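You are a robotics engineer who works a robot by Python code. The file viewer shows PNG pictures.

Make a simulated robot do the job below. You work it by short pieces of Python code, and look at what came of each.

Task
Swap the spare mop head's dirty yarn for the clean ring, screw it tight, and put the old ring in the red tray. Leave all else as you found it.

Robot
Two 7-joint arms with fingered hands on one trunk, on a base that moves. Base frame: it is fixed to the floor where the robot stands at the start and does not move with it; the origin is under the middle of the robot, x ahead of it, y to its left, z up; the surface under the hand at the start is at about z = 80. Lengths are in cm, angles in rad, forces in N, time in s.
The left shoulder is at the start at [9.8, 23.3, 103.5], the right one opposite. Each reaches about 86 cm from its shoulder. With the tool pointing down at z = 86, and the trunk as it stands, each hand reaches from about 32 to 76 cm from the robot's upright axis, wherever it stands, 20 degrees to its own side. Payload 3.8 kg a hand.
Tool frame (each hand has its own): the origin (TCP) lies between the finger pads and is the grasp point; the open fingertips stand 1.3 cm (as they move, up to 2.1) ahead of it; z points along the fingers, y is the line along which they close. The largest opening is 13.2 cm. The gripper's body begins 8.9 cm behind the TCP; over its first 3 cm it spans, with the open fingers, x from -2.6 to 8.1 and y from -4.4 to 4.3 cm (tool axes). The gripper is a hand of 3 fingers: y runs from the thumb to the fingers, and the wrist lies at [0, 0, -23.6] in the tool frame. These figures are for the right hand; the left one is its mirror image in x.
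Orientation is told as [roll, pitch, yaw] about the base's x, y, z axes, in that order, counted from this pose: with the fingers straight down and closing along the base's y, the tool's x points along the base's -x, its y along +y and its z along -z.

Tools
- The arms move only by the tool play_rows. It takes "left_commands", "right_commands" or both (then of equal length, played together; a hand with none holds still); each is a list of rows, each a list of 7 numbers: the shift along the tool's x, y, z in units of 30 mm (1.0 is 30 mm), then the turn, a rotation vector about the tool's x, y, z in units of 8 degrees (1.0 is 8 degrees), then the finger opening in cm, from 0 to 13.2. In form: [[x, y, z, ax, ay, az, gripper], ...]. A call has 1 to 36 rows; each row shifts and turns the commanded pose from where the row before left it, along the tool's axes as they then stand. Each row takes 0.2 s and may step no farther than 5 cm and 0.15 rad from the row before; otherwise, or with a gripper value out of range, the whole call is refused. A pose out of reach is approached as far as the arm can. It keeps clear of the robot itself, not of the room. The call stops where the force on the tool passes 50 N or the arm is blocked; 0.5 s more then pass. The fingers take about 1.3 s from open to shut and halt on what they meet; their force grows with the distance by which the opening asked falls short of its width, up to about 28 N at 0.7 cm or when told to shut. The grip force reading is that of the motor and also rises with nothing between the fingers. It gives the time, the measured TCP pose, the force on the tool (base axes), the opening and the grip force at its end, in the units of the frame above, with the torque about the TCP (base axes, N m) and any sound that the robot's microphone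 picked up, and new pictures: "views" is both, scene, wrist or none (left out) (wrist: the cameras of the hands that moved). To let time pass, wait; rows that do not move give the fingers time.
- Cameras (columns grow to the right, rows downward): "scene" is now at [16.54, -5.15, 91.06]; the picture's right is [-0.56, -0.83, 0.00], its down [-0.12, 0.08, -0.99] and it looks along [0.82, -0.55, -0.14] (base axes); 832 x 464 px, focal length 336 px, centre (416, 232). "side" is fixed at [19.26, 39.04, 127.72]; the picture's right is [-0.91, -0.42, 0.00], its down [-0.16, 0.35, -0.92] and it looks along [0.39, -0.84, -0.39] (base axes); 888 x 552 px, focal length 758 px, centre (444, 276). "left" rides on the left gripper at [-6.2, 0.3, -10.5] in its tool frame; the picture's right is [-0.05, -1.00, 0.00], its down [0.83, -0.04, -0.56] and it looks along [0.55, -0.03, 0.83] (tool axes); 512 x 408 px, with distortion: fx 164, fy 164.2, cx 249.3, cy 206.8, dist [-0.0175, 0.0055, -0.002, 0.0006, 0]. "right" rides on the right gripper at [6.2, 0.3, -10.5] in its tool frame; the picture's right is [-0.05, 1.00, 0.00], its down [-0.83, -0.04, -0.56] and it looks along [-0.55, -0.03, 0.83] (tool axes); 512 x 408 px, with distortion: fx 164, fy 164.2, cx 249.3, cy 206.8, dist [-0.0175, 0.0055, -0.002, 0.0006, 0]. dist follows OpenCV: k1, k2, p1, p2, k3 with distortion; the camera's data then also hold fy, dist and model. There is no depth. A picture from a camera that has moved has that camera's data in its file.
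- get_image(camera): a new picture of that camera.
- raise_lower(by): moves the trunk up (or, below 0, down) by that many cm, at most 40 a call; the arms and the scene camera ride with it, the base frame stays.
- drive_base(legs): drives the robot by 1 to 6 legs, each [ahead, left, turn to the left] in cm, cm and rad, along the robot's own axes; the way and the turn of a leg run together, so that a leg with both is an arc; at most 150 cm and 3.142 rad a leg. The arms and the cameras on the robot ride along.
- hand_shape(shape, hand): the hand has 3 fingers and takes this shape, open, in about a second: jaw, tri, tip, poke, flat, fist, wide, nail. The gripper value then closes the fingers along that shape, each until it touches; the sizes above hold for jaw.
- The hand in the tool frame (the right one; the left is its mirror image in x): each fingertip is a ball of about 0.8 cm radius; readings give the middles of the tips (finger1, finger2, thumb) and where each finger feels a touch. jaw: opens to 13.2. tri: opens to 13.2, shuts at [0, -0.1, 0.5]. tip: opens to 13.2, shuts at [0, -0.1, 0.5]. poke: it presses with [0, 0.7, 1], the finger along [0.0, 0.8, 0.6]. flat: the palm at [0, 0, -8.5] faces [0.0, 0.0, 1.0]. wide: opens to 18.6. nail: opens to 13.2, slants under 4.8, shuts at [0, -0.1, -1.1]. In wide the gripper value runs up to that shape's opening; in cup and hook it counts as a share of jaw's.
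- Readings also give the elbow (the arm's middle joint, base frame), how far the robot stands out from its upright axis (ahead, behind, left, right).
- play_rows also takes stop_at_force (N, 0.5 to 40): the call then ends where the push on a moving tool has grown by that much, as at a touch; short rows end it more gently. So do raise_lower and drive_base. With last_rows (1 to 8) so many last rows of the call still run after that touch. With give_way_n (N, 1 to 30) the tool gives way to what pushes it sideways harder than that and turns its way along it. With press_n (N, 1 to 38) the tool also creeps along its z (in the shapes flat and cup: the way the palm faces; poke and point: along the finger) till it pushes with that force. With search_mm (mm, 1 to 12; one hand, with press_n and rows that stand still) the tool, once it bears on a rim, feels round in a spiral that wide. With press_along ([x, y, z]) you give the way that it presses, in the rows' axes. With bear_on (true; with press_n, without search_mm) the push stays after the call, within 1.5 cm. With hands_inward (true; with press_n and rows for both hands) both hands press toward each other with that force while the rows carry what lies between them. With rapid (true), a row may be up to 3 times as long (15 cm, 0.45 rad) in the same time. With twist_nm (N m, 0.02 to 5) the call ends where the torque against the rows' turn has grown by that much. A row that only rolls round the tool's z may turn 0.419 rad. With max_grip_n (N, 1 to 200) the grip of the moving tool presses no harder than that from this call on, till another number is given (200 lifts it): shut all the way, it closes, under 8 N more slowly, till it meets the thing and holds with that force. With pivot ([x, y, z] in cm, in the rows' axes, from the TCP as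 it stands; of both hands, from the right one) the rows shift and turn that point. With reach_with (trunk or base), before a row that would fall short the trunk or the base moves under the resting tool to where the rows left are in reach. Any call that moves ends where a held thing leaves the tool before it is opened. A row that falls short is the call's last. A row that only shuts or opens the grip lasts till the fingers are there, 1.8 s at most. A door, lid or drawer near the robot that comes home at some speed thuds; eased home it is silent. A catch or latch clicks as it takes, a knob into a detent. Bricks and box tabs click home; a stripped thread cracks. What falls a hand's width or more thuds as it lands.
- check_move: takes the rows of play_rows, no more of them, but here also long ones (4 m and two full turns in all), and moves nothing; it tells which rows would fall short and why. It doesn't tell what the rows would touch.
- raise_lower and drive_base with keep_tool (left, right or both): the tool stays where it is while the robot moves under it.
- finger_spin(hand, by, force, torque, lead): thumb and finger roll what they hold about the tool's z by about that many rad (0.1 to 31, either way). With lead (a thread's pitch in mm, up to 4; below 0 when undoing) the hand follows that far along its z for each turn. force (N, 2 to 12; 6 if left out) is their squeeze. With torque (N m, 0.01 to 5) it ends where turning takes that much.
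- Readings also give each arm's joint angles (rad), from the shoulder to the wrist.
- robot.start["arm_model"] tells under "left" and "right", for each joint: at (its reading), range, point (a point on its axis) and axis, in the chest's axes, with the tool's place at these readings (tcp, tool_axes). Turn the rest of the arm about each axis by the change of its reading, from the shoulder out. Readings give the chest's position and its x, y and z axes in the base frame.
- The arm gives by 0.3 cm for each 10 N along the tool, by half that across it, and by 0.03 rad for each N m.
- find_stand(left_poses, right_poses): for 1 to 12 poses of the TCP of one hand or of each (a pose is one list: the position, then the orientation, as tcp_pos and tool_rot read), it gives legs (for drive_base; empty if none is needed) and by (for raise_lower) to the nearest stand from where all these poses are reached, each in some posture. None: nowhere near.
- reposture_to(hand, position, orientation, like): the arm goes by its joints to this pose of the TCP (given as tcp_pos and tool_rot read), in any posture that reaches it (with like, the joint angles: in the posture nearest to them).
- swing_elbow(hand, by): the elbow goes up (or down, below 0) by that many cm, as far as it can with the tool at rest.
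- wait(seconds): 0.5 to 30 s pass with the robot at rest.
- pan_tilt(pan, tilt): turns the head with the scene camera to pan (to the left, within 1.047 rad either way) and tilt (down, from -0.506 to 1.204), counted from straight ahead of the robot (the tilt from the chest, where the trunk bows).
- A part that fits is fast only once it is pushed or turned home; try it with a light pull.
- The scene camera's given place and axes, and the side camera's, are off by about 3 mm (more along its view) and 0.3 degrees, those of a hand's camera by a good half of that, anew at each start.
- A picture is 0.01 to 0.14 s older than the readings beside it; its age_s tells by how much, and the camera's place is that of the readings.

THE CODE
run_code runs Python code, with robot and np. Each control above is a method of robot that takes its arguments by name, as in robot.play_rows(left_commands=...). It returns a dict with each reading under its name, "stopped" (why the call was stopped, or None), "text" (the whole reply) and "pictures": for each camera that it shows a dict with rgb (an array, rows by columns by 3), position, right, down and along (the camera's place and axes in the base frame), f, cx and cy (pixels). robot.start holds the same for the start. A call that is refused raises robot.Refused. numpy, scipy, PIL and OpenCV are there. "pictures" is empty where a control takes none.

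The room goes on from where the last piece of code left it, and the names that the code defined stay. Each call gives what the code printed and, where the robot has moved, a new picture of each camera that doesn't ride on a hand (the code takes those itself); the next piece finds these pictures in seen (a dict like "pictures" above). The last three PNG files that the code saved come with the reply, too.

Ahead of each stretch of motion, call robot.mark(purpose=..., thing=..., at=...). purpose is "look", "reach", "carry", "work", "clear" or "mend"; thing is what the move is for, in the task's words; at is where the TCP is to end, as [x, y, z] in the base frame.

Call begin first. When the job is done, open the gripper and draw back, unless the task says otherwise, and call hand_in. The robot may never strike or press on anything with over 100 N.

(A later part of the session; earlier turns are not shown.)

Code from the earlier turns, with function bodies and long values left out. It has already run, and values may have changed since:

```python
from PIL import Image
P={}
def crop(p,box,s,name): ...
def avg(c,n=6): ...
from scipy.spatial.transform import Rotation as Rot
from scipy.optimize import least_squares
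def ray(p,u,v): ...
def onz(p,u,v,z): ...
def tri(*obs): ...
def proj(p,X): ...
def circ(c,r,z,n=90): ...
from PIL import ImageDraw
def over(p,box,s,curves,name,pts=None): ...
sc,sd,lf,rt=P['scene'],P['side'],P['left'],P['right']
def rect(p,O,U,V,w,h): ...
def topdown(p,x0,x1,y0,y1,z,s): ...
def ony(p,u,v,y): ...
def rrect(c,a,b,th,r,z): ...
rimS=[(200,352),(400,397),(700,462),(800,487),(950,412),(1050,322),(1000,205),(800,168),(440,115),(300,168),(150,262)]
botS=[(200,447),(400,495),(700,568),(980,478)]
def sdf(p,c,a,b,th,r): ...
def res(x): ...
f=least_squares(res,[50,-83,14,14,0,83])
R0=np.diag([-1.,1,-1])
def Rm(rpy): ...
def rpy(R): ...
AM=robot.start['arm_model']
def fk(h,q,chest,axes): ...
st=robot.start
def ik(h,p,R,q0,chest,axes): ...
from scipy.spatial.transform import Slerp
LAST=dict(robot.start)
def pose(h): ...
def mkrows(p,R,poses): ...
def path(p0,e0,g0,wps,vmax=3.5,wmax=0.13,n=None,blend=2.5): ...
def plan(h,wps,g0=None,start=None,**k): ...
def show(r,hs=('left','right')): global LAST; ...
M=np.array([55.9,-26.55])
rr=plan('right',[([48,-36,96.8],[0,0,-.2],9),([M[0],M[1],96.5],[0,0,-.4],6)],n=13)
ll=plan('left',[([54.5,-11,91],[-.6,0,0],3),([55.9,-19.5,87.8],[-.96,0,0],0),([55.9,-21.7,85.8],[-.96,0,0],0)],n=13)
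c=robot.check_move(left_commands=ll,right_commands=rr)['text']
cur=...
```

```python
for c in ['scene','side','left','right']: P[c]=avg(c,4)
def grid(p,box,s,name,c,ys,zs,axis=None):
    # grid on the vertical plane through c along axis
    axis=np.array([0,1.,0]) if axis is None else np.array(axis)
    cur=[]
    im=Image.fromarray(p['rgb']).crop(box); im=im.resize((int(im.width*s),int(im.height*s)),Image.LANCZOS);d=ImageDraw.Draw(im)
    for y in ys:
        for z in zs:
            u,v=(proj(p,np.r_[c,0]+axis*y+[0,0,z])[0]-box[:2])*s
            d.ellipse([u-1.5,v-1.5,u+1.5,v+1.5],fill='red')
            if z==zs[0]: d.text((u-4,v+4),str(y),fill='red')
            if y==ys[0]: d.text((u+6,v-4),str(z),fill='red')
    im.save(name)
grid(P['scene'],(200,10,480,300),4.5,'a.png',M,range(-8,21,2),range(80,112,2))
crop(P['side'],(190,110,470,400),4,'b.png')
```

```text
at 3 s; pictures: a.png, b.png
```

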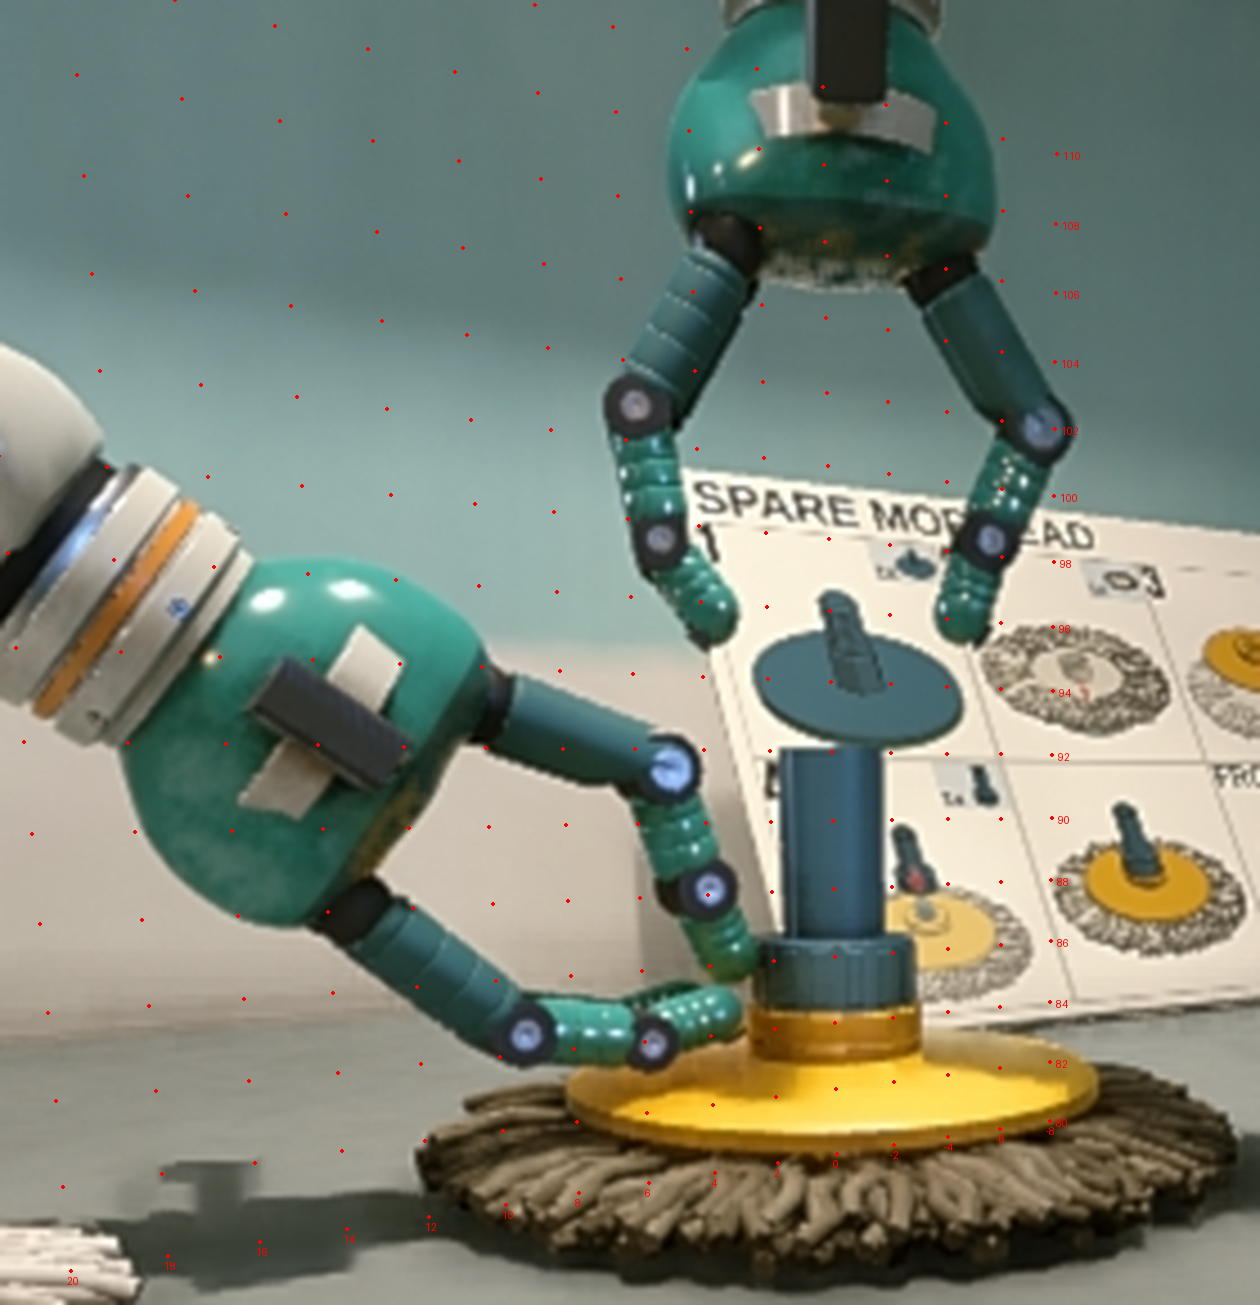

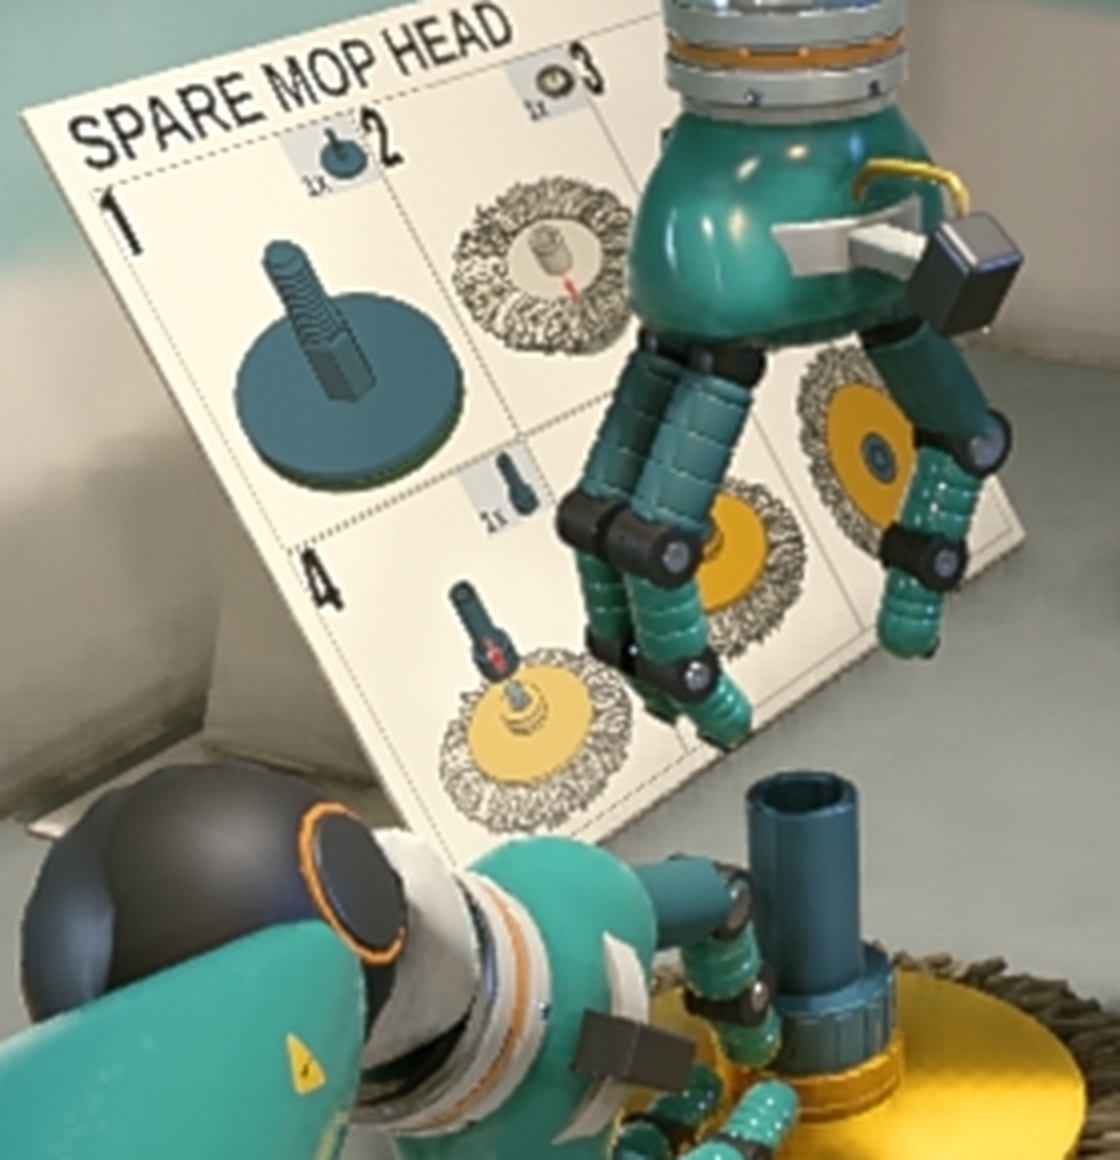

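```python
def handpts(h,g):
    t=g/2+0.85
    kn=(np.interp(g,[0,5.6,13.2],[4.6,6.3,7.3]),np.interp(g,[0,5.6,13.2],[-3.9,-5.1,-5.8]))
    di=(np.interp(g,[0,5.6,13.2],[2.4,5.1,7.6]),np.interp(g,[0,5.6,13.2],[-1.0,-1.7,-2.3]))
    S=[]
    for x,sg in [(1.2,1),(-1.2,1),(0,-1)]:
        ch=[(3.1,-9.3,1.2),(*kn,1.35),(*di,1.15),(t,.5,.8)]
        for a,b in zip(ch[:-1],ch[1:]):
            for u in np.linspace(0,1,4):
                y,z,r=np.array(a)*(1-u)+np.array(b)*u;S.append([x,sg*y,z,r])
    m=1 if h=='right' else -1
    for x,z in [(7.2,-10),(8.6,-12),(7.1,-13.4),(5.5,-11),(-4.7,-10.2),(-4.7,-13.3)]:
        for y in (-1.2,1.2): S.append([m*x,y,z,.1])
    S+= [[0,1.3,-11.5,3.3],[0,-1.3,-11.5,3.3],[0,0,-15,3.4],[0,0,-18,3.4],[0,0,-23.6,4.2]]
    return np.array(S)
def world(h,p,R,g):
    S=handpts(h,g);return np.c_[S[:,:3]@R.T+p,S[:,3]]
def mopgap(W,C,nut=True):
    r=np.linalg.norm(W[:,:2]-C,axis=1);z=W[:,2];g=[]
    for rad,top in [(12,81.8),(8,82.45),(6,82.8),(4,83.1),(2.55,84.7)]+([(2.45,86.7),(1.5,92.2)] if nut else []):
        dr=r-rad;dz=z-top;g.append(np.hypot(np.maximum(dr,0),np.maximum(dz,0))+np.minimum(np.maximum(dr,dz),0)-W[:,3])
    return np.min(g)
def handgap(A,B): return (np.linalg.norm(A[:,None,:3]-B[None,:,:3],axis=2)-A[:,None,3]-B[None,:,3]).min()
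def holdR(tilt,phi): return Rm([-tilt,0,0])@Rot.from_rotvec([0,0,phi]).as_matrix()
tilt=np.radians(68);GH=10.0
for phi in np.pi/2+np.array([0,.08,.1,.12]):
    R=holdR(tilt,phi);print(phi,(np.array([[1.17,GH/2+.8,.5],[-1.17,GH/2+.8,.5],[0,-GH/2-.9,.4]])@R.T).round(2).tolist())
RH=holdR(tilt,np.pi/2+.105)
M=np.array([55.9,-26.48])
PH=np.array([M[0],M[1]+3.9,84.1])
Wl=world('left',PH,RH,GH);print('mop gap',mopgap(Wl,M),'low',(Wl[:,2]-Wl[:,3]).min())
for zt,g in [(89.5,3),(89.5,4.6),(88.3,4.6),(86.3,5),(86.3,6.3)]:
    print(zt,g,min(handgap(Wl,world('right',np.r_[M,zt],Rm([0,0,a]),g)) for a in np.linspace(0,6.28,60)))
def pathR(p0,R0_,g0,wps,n,blend=.12):
    """waypoints (pos,R,grip,fraction of the way)"""
    s=np.r_[0,[w[3] for w in wps]];Pp=np.array([np.r_[p0,g0]]+[np.r_[w[0],w[2]] for w in wps]);sl=Slerp(s,Rot.from_matrix([R0_]+[w[1] for w in wps]))
    w=np.ones(n);w[0]=.4;w[1]=.8;w[-1]=.3;w[-2]=.7;out=[]
    for u in np.minimum(np.cumsum(w)/w.sum(),1):
        b=min(blend,u,1-u);us=np.clip(np.linspace(u-b,u+b,11),0,1)
        k=[np.interp(us,s,Pp[:,j]).mean() for j in range(4)]
        out.append((np.array(k[:3]),sl(us).mean().as_matrix(),k[3]))
    return out
p0,Rl=pose('left')
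PS=pathR(p0,Rl,0,[(np.array([55.9,-19.3,88.2]),holdR(1.05,.6),0,.35),(np.array([55.9,-20.3,87.2]),holdR(1.15,1.3),9,.75),(PH+[0,0,.9],RH,GH,1)],15)
Wr=world('right',*pose('right'),5.6)
print([(round(mopgap(world('left',*q),M),1),round(handgap(world('left',*q),Wr),1)) for q in PS])
ll=mkrows(p0,Rl,PS);print(np.linalg.norm(np.array(ll)[:,3:6],axis=1).max()*np.radians(8))
print(robot.check_move(left_commands=ll)['text'])
```

```text
1.5707963267948966 [[5.8, -0.03, -1.27], [5.8, -0.9, 0.9], [-5.9, -0.37, -0.15]]
1.6507963267948966 [[5.87, -0.2, -0.84], [5.69, -1.07, 1.32], [-5.88, -0.19, -0.59]]
1.6707963267948966 [[5.89, -0.24, -0.73], [5.65, -1.12, 1.43], [-5.87, -0.15, -0.7]]
1.6907963267948967 [[5.9, -0.29, -0.62], [5.62, -1.16, 1.53], [-5.86, -0.11, -0.8]]
mop gap 0.09421994182320925 low 82.54421994182321
89.5 3 3.4039951632683336
89.5 4.6 2.8957185930345086
88.3 4.6 2.0914644495350485
86.3 5 0.6230783213273323
86.3 6.3 0.2578285438462955
[(np.float64(0.8), np.float64(2.4)), (np.float64(1.2), np.float64(2.4)), (np.float64(1.6), np.float64(2.7)), (np.float64(2.1), np.float64(3.2)), (np.float64(2.4), np.float64(3.8)), (np.float64(2.5), np.float64(4.4)), (np.float64(2.2), np.float64(4.8)), (np.float64(1.8), np.float64(5.4)), (np.float64(1.4), np.float64(5.8)), (np.float64(1.3), np.float64(5.6)), (np.float64(1.2), np.float64(5.5)), (np.float64(1.2), np.float64(5.5)), (np.float64(1.1), np.float64(5.1)), (np.float64(1.0), np.float64(4.9)), (np.float64(0.9), np.float64(4.8))]
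0.13386658202960414
every row is in reach
left fingertips at the last pose, as now bent (base frame): [[56.1, -23.5, 85.9], [56.4, -22.6, 83.7], [54.6, -22.8, 84.7]]
at 3 s; pictures: scene, side
```

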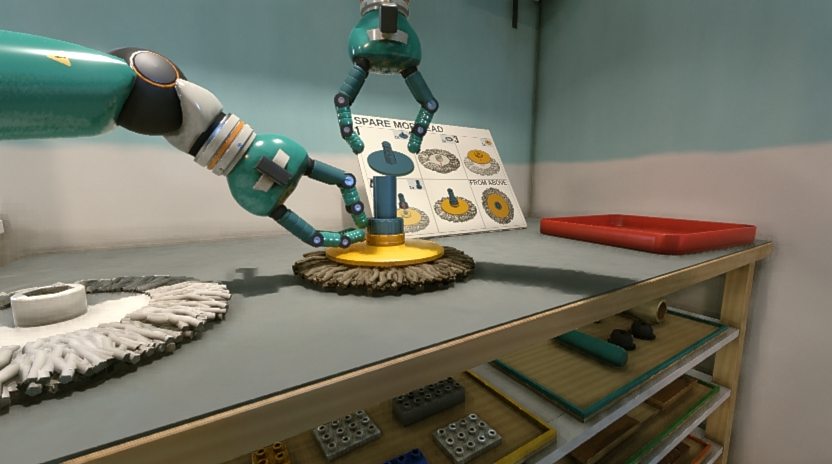

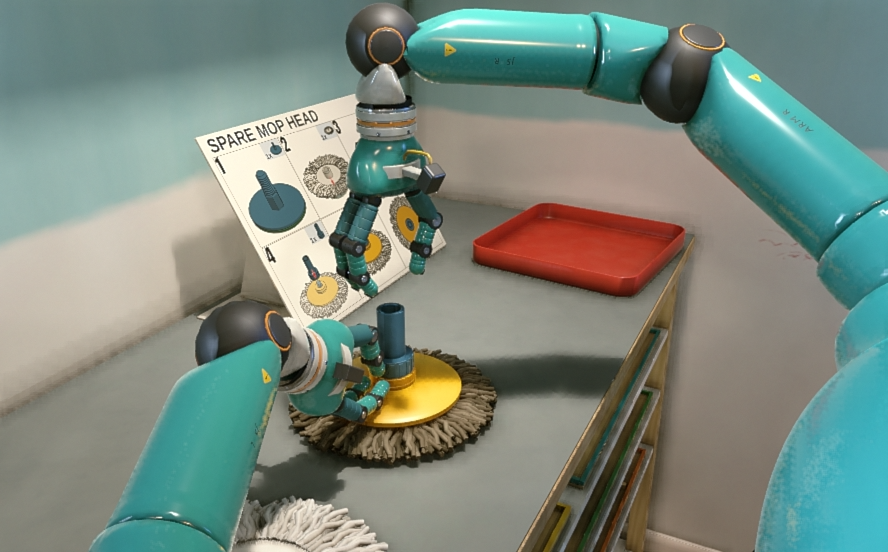

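```python
robot.mark(purpose='reach',thing="the mop head's yellow disc, to hold it still",at=list(PH+[0,0,.9]))
r=robot.play_rows(left_commands=ll);show(r)
for c in ['scene','side','left','right']: P[c]=avg(c,3)
print(onz(P['right'],120+526/4,60+457/4,92.15),onz(P['right'],120+523/4,60+318/4,82.4))
cur=[circ(M,1.5,92.15),circ(M,2.45,86.7),circ(M,8,82.4)]
over(P['right'],(170,60,340,220),6,cur,'a.png');over(P['left'],(0,0,512,408),2,cur,'b.png')
crop(P['scene'],(200,110,480,300),4.5,'c.png')
```

```text
t 6.6 stopped: None
   left_tcp_pos: [55.85, -22.55, 84.92]
   left_tool_rot: [0.254, -1.173, -1.843]
   left_force: [1.6, 0.9, 0.2]
   left_moment: [-0.01, 0.0, -0.02]
   left_opening: 9.36
   left_grasp_force: 0.0
   left_fingertips: [[-1.19, 5.69, 0.57], [1.31, 5.69, 0.56], [-0.05, -5.93, 0.44]]
   left_joint angles: [1.618, 0.403, -0.829, 1.307, -1.435, 0.789, -2.421]
   right_tcp_pos: [55.92, -26.63, 96.57]
   right_tool_rot: [-0.004, 0.001, -0.398]
   right_force: [-0.3, -0.3, 0.0]
   right_moment: [0.0, 0.01, 0.0]
   right_opening: 5.99
   right_grasp_force: 0.0
   right_fingertips: [[1.2, 3.64, 0.55], [-1.15, 3.67, 0.54], [0.02, -3.88, 0.45]]
   right_joint angles: [-0.572, 2.564, 1.323, 1.29, -1.096, 1.639, 2.552]
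   left joints allow a turn about the tool's z of: [0.524, -6.283]
   robot x, y, heading: [0.24, 0.34, -0.001]
   chest position: [5.08, -0.03, 102.49]
[ 56.    -26.417  92.15 ] [ 54.895 -25.929  82.4  ]
at 7 s; pictures: scene, side, a.png, b.png, c.png
```

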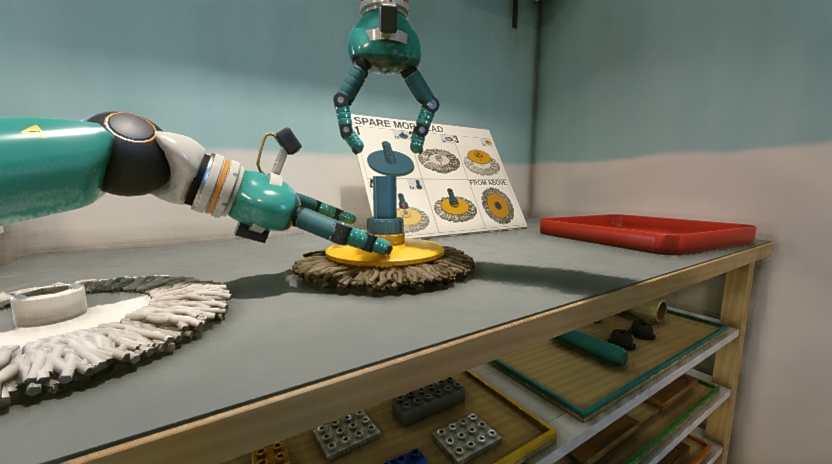

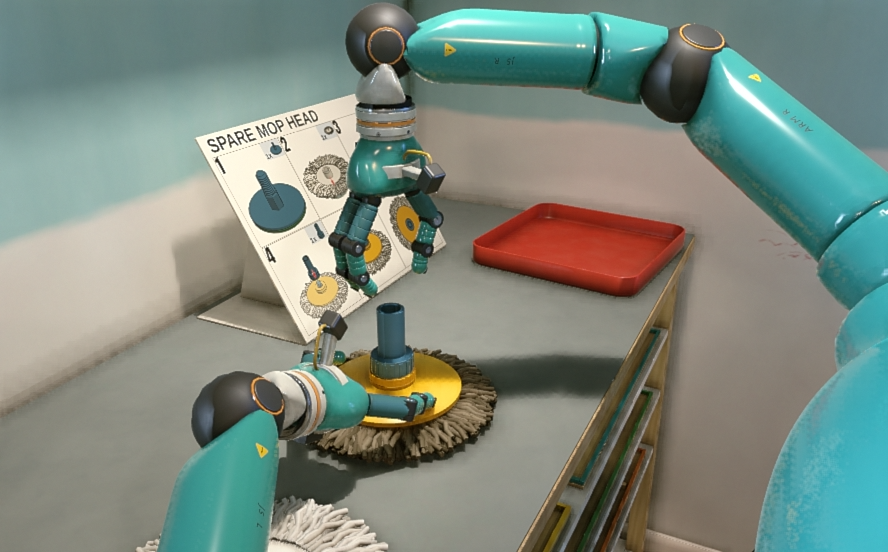

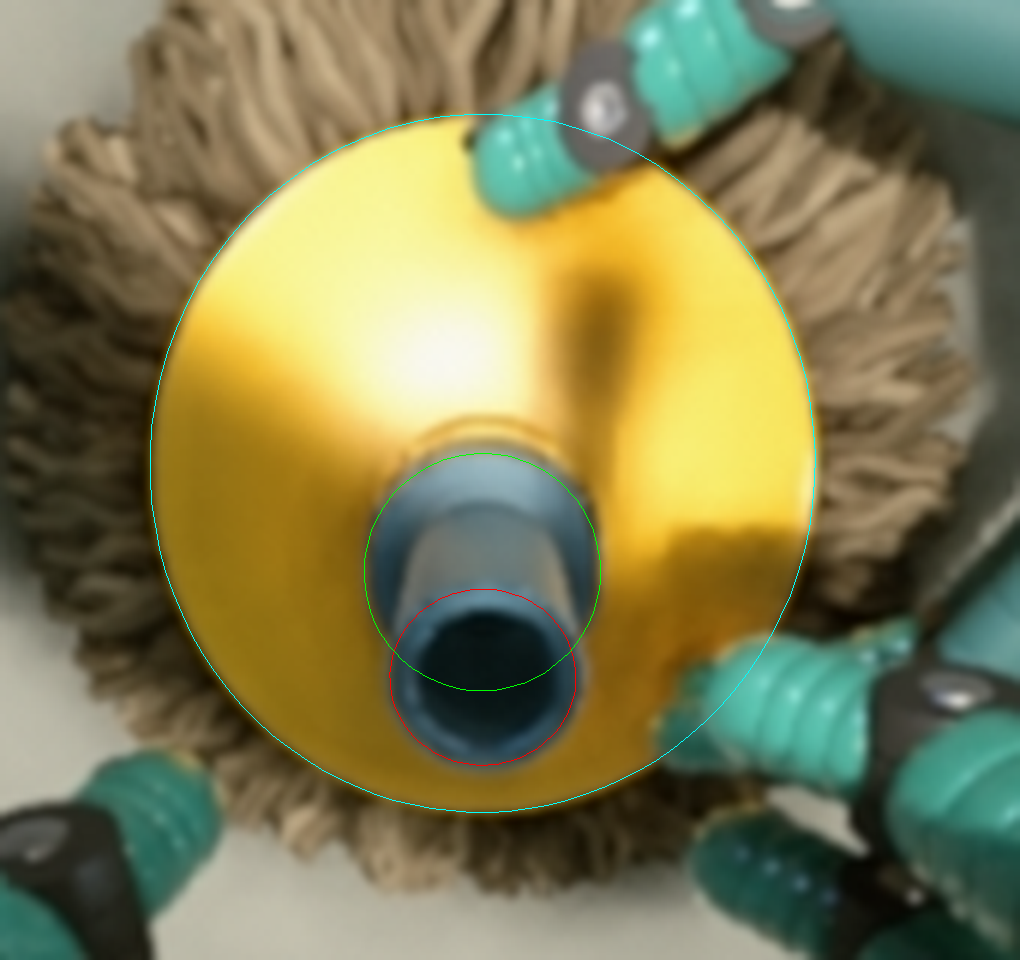

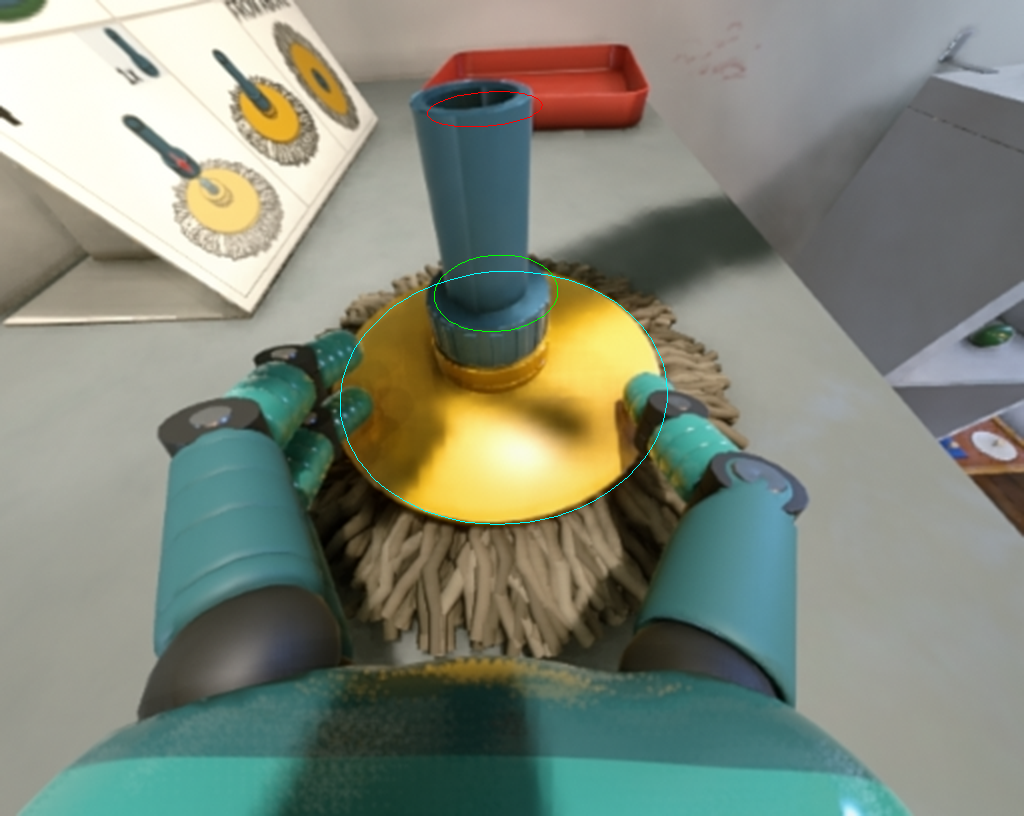

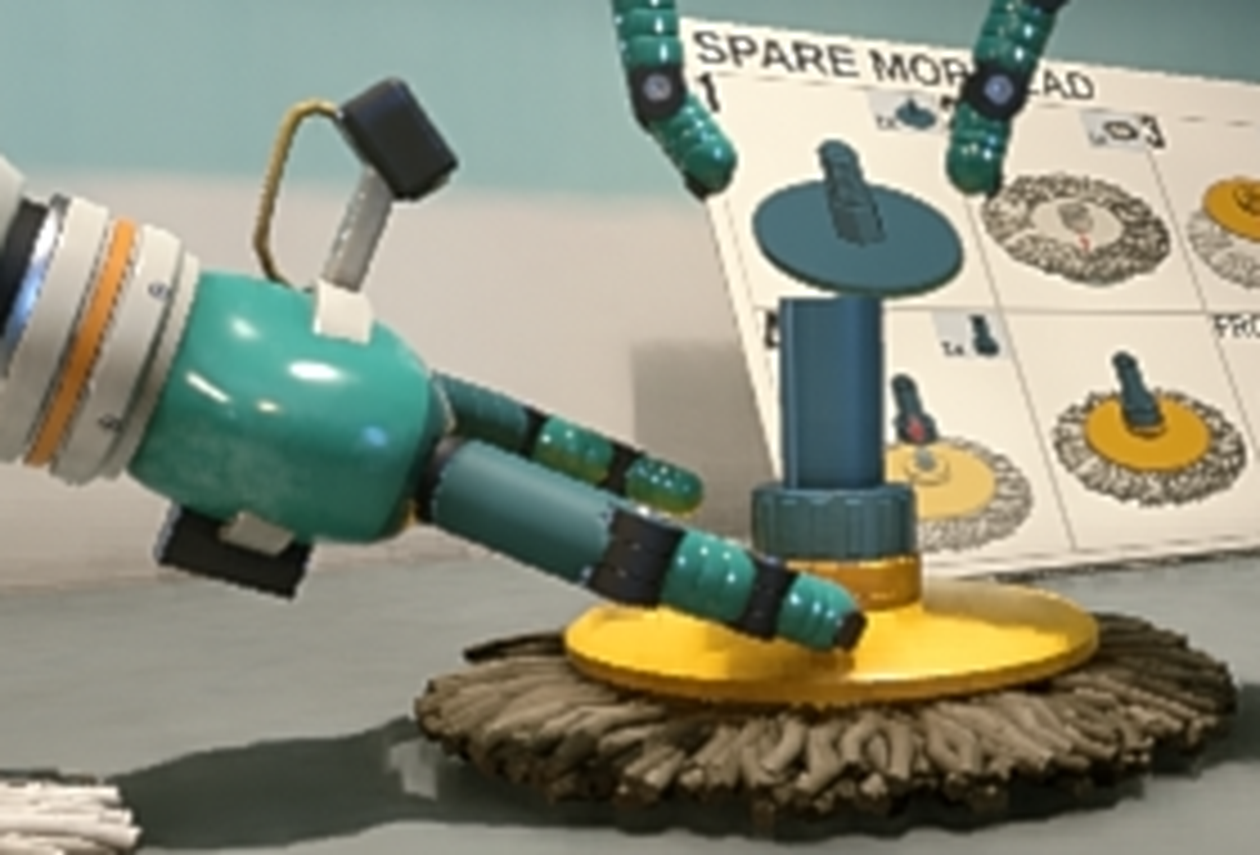

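```python
M=np.array([56.03,-26.42])
p,R=pose('left');dn=[float(v) for v in R.T@[0,0,-1]]
robot.mark(purpose='work',thing="hold the mop head down on the table",at=list(PH))
r=robot.play_rows(left_commands=[[0,0,0,0,0,0,GH]]*4,press_n=16,press_along=dn,bear_on=True);show(r,['left'])
P['scene']=avg('scene',2)
crop(P['scene'],(200,110,480,300),4.5,'c.png')
```

```text
t 7.9 stopped: None
   left_tcp_pos: [55.8, -22.54, 84.57]
   left_tool_rot: [0.239, -1.191, -1.828]
   left_force: [-0.3, 0.5, 14.3]
   left_mean force: [0.07, 0.89, 10.08]
   left_still pressing with: 16
   left_moment: [-0.08, 0.29, 0.01]
   left_opening: 10.01
   left_grasp_force: 0.1
   left_fingertips: [[-1.19, 5.69, 0.57], [1.22, 5.8, 0.51], [0.01, -5.91, 0.32]]
   left_touch: [-, [1.61, 6.12, 1.43], [0.49, -6.5, 1.37]]
   left_joint angles: [1.602, 0.394, -0.82, 1.295, -1.419, 0.785, -2.447]
   left joints allow a turn about the tool's z of: [0.524, -6.283]
   robot x, y, heading: [0.24, 0.34, -0.001]
   chest position: [4.88, 0.07, 102.57]
at 8 s; pictures: scene, side, c.png
```

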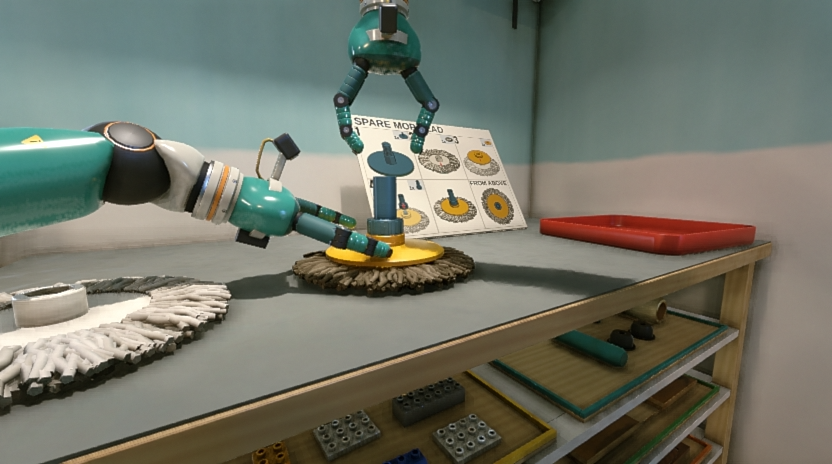

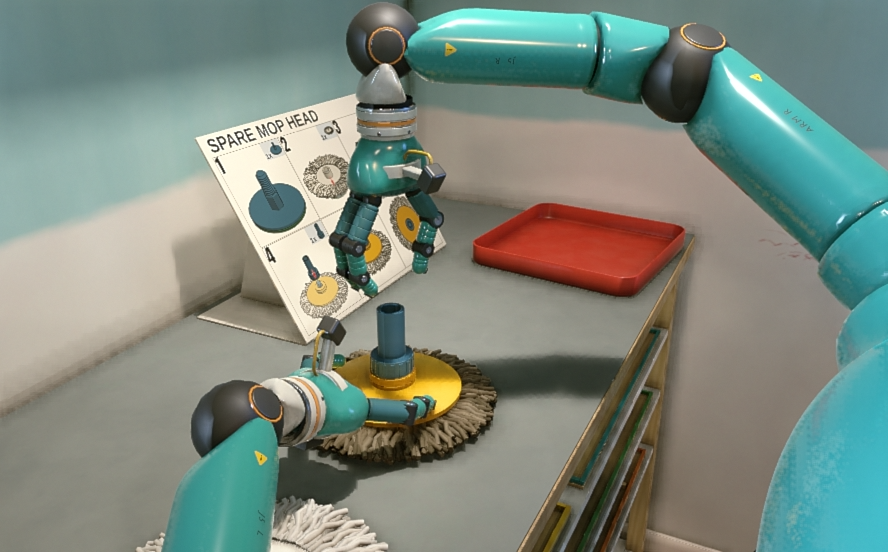

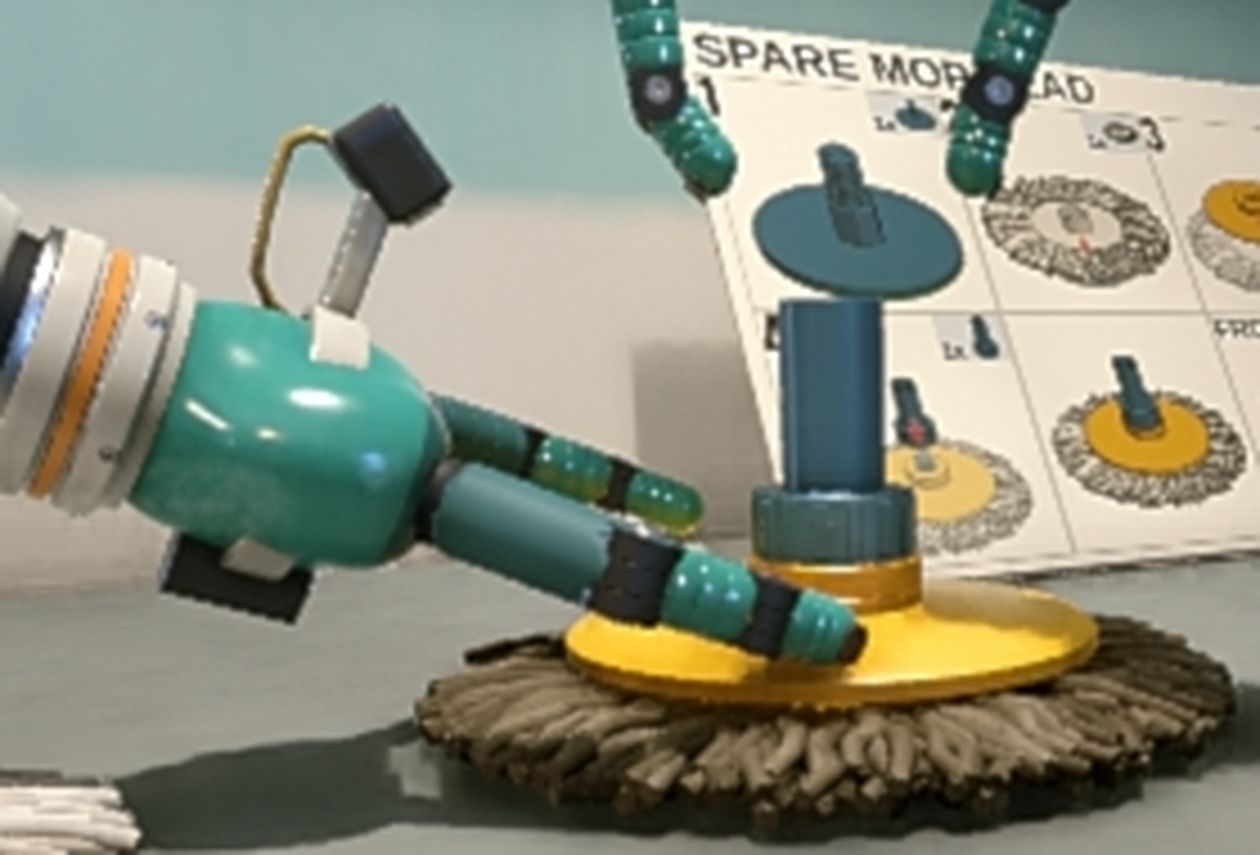

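```python
robot.mark(purpose='reach',thing="the socket nut",at=[M[0],M[1],88.8])
rr=plan('right',[([M[0],M[1],88.8],[0,0,-.65],5)],g0=6,vmax=2.2)
r=robot.play_rows(right_commands=rr);show(r,['right'])
r=robot.play_rows(right_commands=[[0,0,0,0,0,0,0]]);show(r)
for c in ['scene','left','right']: P[c]=avg(c,2)
crop(P['scene'],(200,70,480,300),4.5,'a.png');crop(P['left'],(100,0,400,300),3.5,'b.png');crop(P['right'],(100,60,400,300),3.5,'c.png')
G0=dict(P)
```

```text
t 10.2 stopped: None
   right_tcp_pos: [56.18, -26.57, 88.55]
   right_tool_rot: [0.009, 0.003, -0.651]
   right_force: [-0.4, 0.2, 0.0]
   right_moment: [-0.02, 0.0, -0.01]
   right_opening: 5.12
   right_grasp_force: 0.1
   right_fingertips: [[1.17, 3.27, 0.52], [-1.14, 3.27, 0.44], [-0.04, -3.37, 0.37]]
   right_joint angles: [-0.674, 2.545, 1.255, 1.401, -1.122, 1.436, 2.833]
   right joints allow a turn about the tool's z of: [0.175, -5.76]
   robot x, y, heading: [0.24, 0.34, -0.001]
   chest position: [4.87, 0.07, 102.52]
t 11.9 stopped: None
   left_tcp_pos: [55.82, -22.54, 84.57]
   left_tool_rot: [0.24, -1.196, -1.827]
   left_force: [0.4, 1.3, 16.6]
   left_mean force: [0.27, 0.91, 16.43]
   left_still pressing with: 16
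   left_moment: [-0.16, 0.54, -0.08]
   left_opening: 10.07
   left_grasp_force: 0.0
   left_fingertips: [[-1.19, 5.69, 0.57], [1.22, 5.8, 0.51], [0.01, -5.91, 0.32]]
   left_touch: [-, [1.66, 6.09, 1.23], [0.55, -6.48, 1.27]]
   left_joint angles: [1.6, 0.394, -0.819, 1.295, -1.419, 0.782, -2.447]
   right_tcp_pos: [56.2, -26.55, 88.57]
   right_tool_rot: [0.009, 0.003, -0.651]
   right_force: [-0.1, -1.1, 0.6]
   right_mean force: [-0.14, -0.14, 0.24]
   right_moment: [0.0, 0.0, -0.02]
   right_opening: 2.46
   right_grasp_force: 12.0
   right_fingertips: [[1.21, 2.26, 0.53], [-1.2, 1.8, 0.46], [0.09, -2.12, 0.46]]
   right_touch: [-, [-0.77, 1.35, 0.53], [0.04, -1.42, 0.48]]
   right_joint angles: [-0.672, 2.545, 1.255, 1.401, -1.122, 1.436, 2.833]
   right joints allow a turn about the tool's z of: [0.175, -5.76]
   robot x, y, heading: [0.24, 0.34, -0.001]
   chest position: [4.88, 0.08, 102.53]
at 12 s; pictures: scene, side, a.png, b.png, c.png
```

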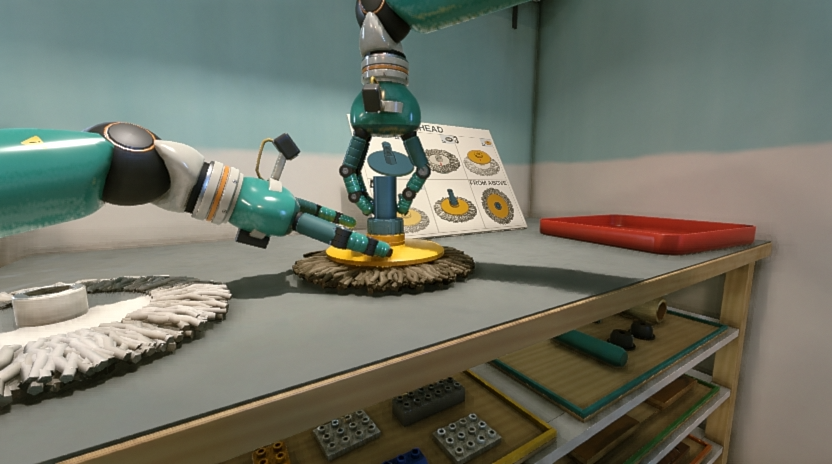

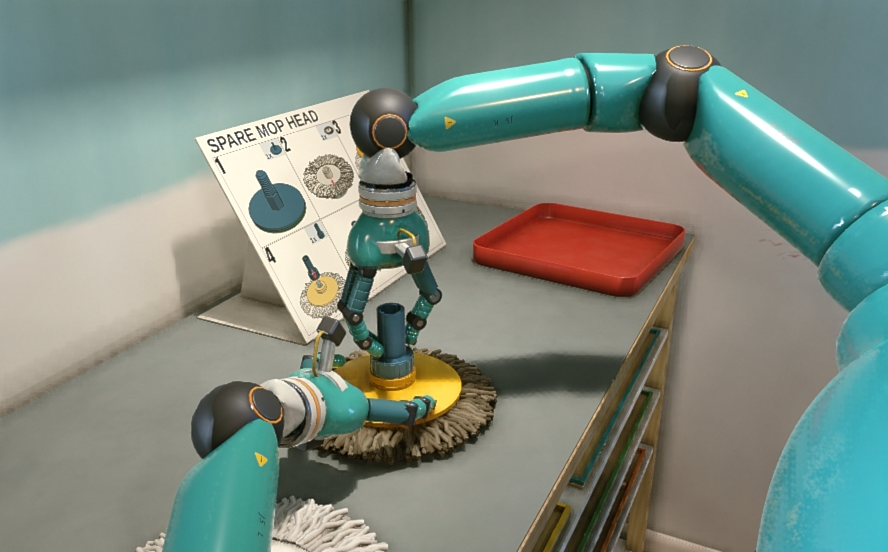

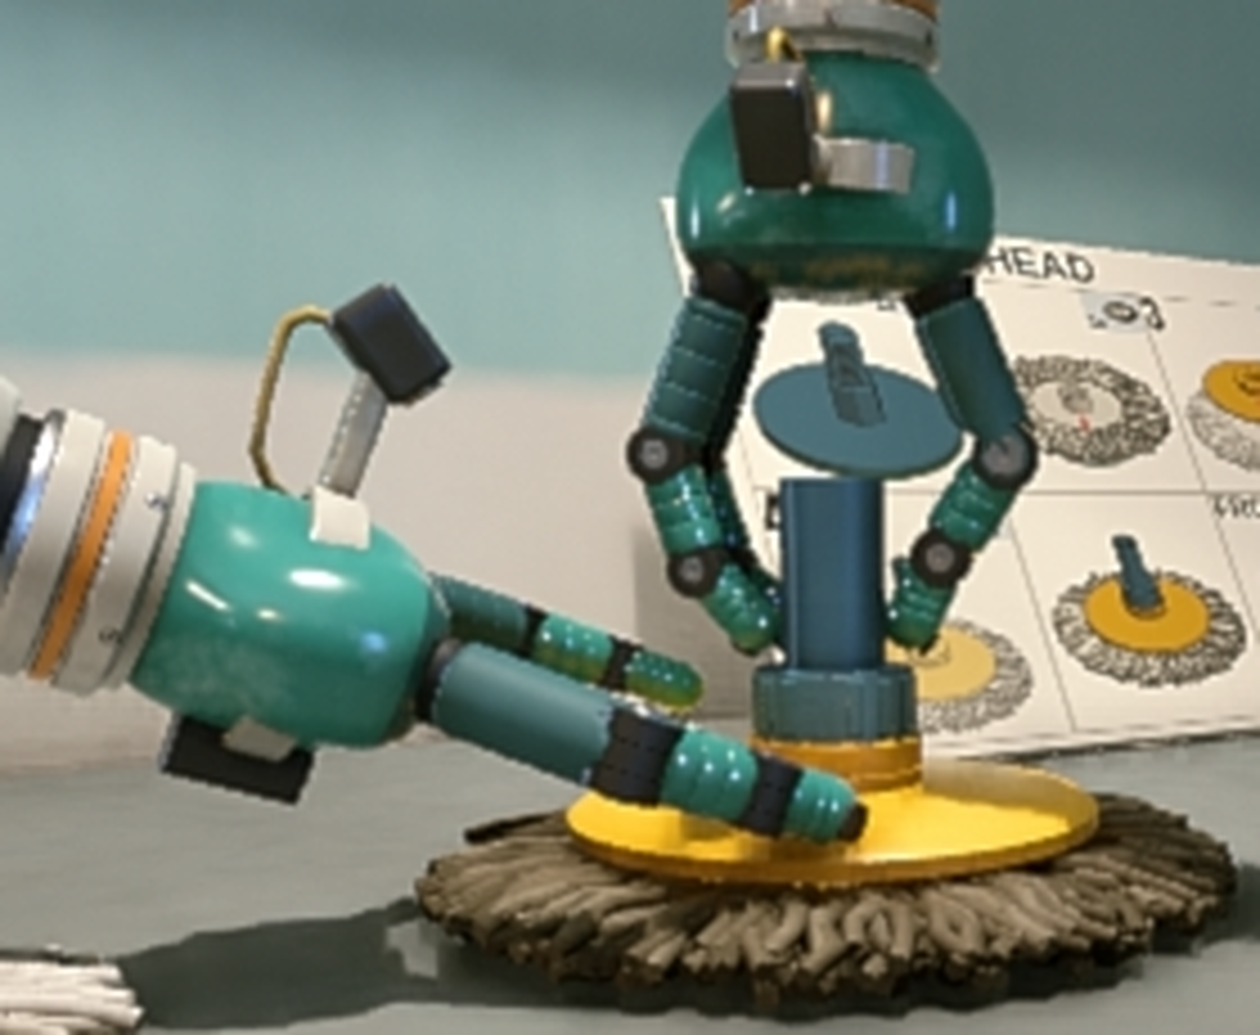

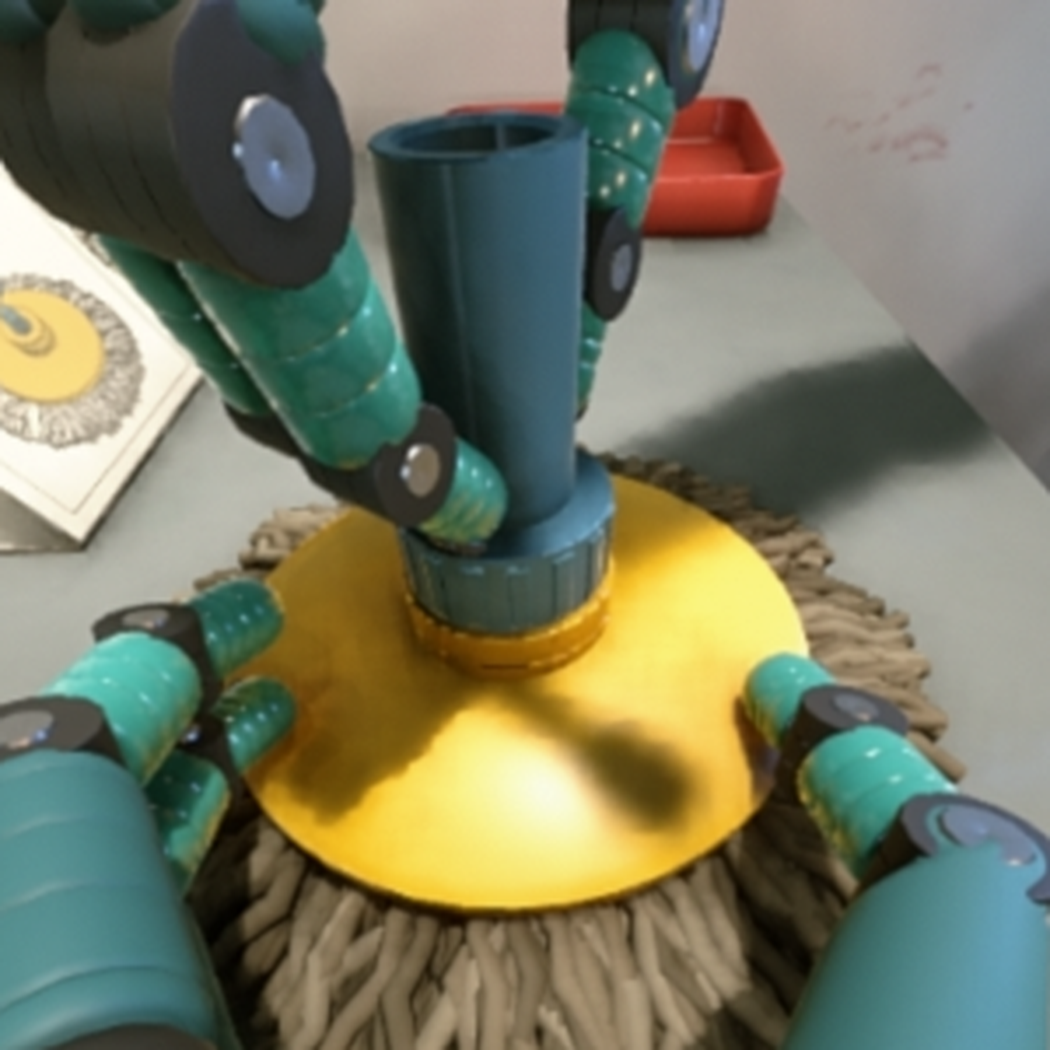

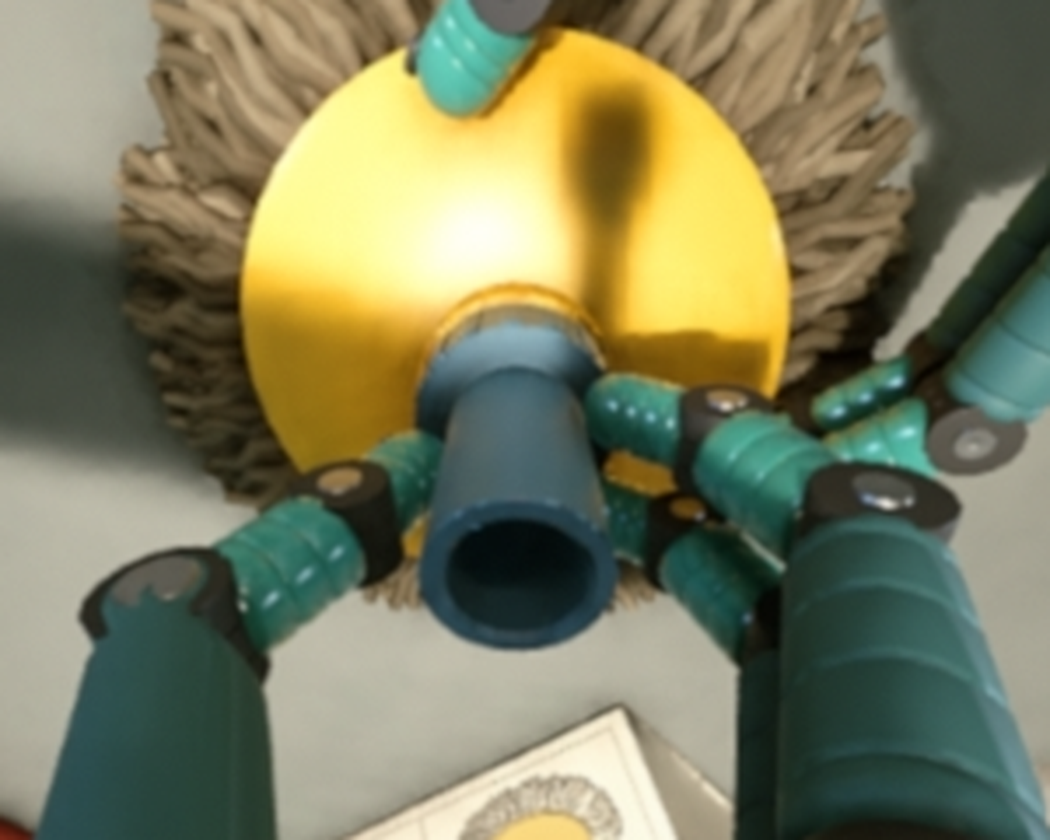

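```python
def brief(r,h='right'):
    global LAST
    LAST={**LAST,**r}
    o='left' if h=='right' else 'right'
    print(r['time'],r['stopped'],'pos',r[h+'_tcp_pos'],'rot',r[h+'_tool_rot'],'F',r[h+'_force'],r.get(h+'_mean force'),'M',r[h+'_moment'],'open',r[h+'_opening'],'grip',r[h+'_grasp_force'],'| other F',r.get(o+'_force'),'M',r.get(o+'_moment'),{k:v for k,v in r.items() if 'sound' in k or 'hear' in k})
    print('    tips',r[h+'_fingertips'],'touch',r.get(h+'_touch'))
U=np.radians(8)
robot.mark(purpose='work',thing="unscrew the socket nut",at=[M[0],M[1],88.6])
r=robot.play_rows(right_commands=[[.065,0,0,0,0,-.02/U,0],[0,0,0,0,0,-.03/U,0]]);brief(r)
for k in range(2):
    r=robot.play_rows(right_commands=[[0,0,0,0,0,-.04/U,0]]*2);brief(r)
for c in ['scene','left','right']: P[c]=avg(c,2)
crop(P['left'],(100,0,400,300),3.5,'b.png');crop(P['right'],(100,60,400,300),3.5,'c.png')
```

```text
12.8 None pos [56.15, -26.52, 88.69] rot [0.007, -0.004, -0.602] F [1.9, -1.1, 0.5] None M [0.05, -0.03, -0.07] open 2.36 grip 28.2 | other F [-0.2, 1.5, 17.3] M [-0.09, 0.39, 0.04] {}
    tips [[1.2, 2.03, 0.45], [-1.24, 1.57, 0.32], [0.0, -1.88, 0.34]] touch [[0.93, 1.59, 0.48], [-0.76, 1.34, 0.39], [0.01, -1.3, 0.29]]
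13.5 None pos [56.19, -26.5, 88.69] rot [0.01, 0.0, -0.535] F [3.3, -1.9, -0.4] None M [0.02, -0.02, -0.32] open 2.35 grip 27.8 | other F [-0.4, 1.4, 16.4] M [-0.14, 0.4, 0.14] {}
    tips [[1.2, 2.03, 0.45], [-1.24, 1.57, 0.32], [0.0, -1.88, 0.34]] touch [[0.88, 1.6, 0.51], [-0.81, 1.27, 0.34], [0.01, -1.29, 0.24]]
14.3 None pos [56.23, -26.41, 88.58] rot [0.008, -0.001, -0.453] F [4.4, -0.8, 0.8] None M [0.02, -0.02, -0.33] open 2.35 grip 27.7 | other F [-1.2, 2.5, 17.2] M [-0.09, 0.48, 0.16] {}
    tips [[1.2, 2.03, 0.45], [-1.24, 1.57, 0.32], [0.0, -1.88, 0.34]] touch [[0.91, 1.66, 0.49], [-0.76, 1.23, 0.42], [-0.12, -1.25, 0.3]]
at 14 s; pictures: scene, side, b.png, c.png
```

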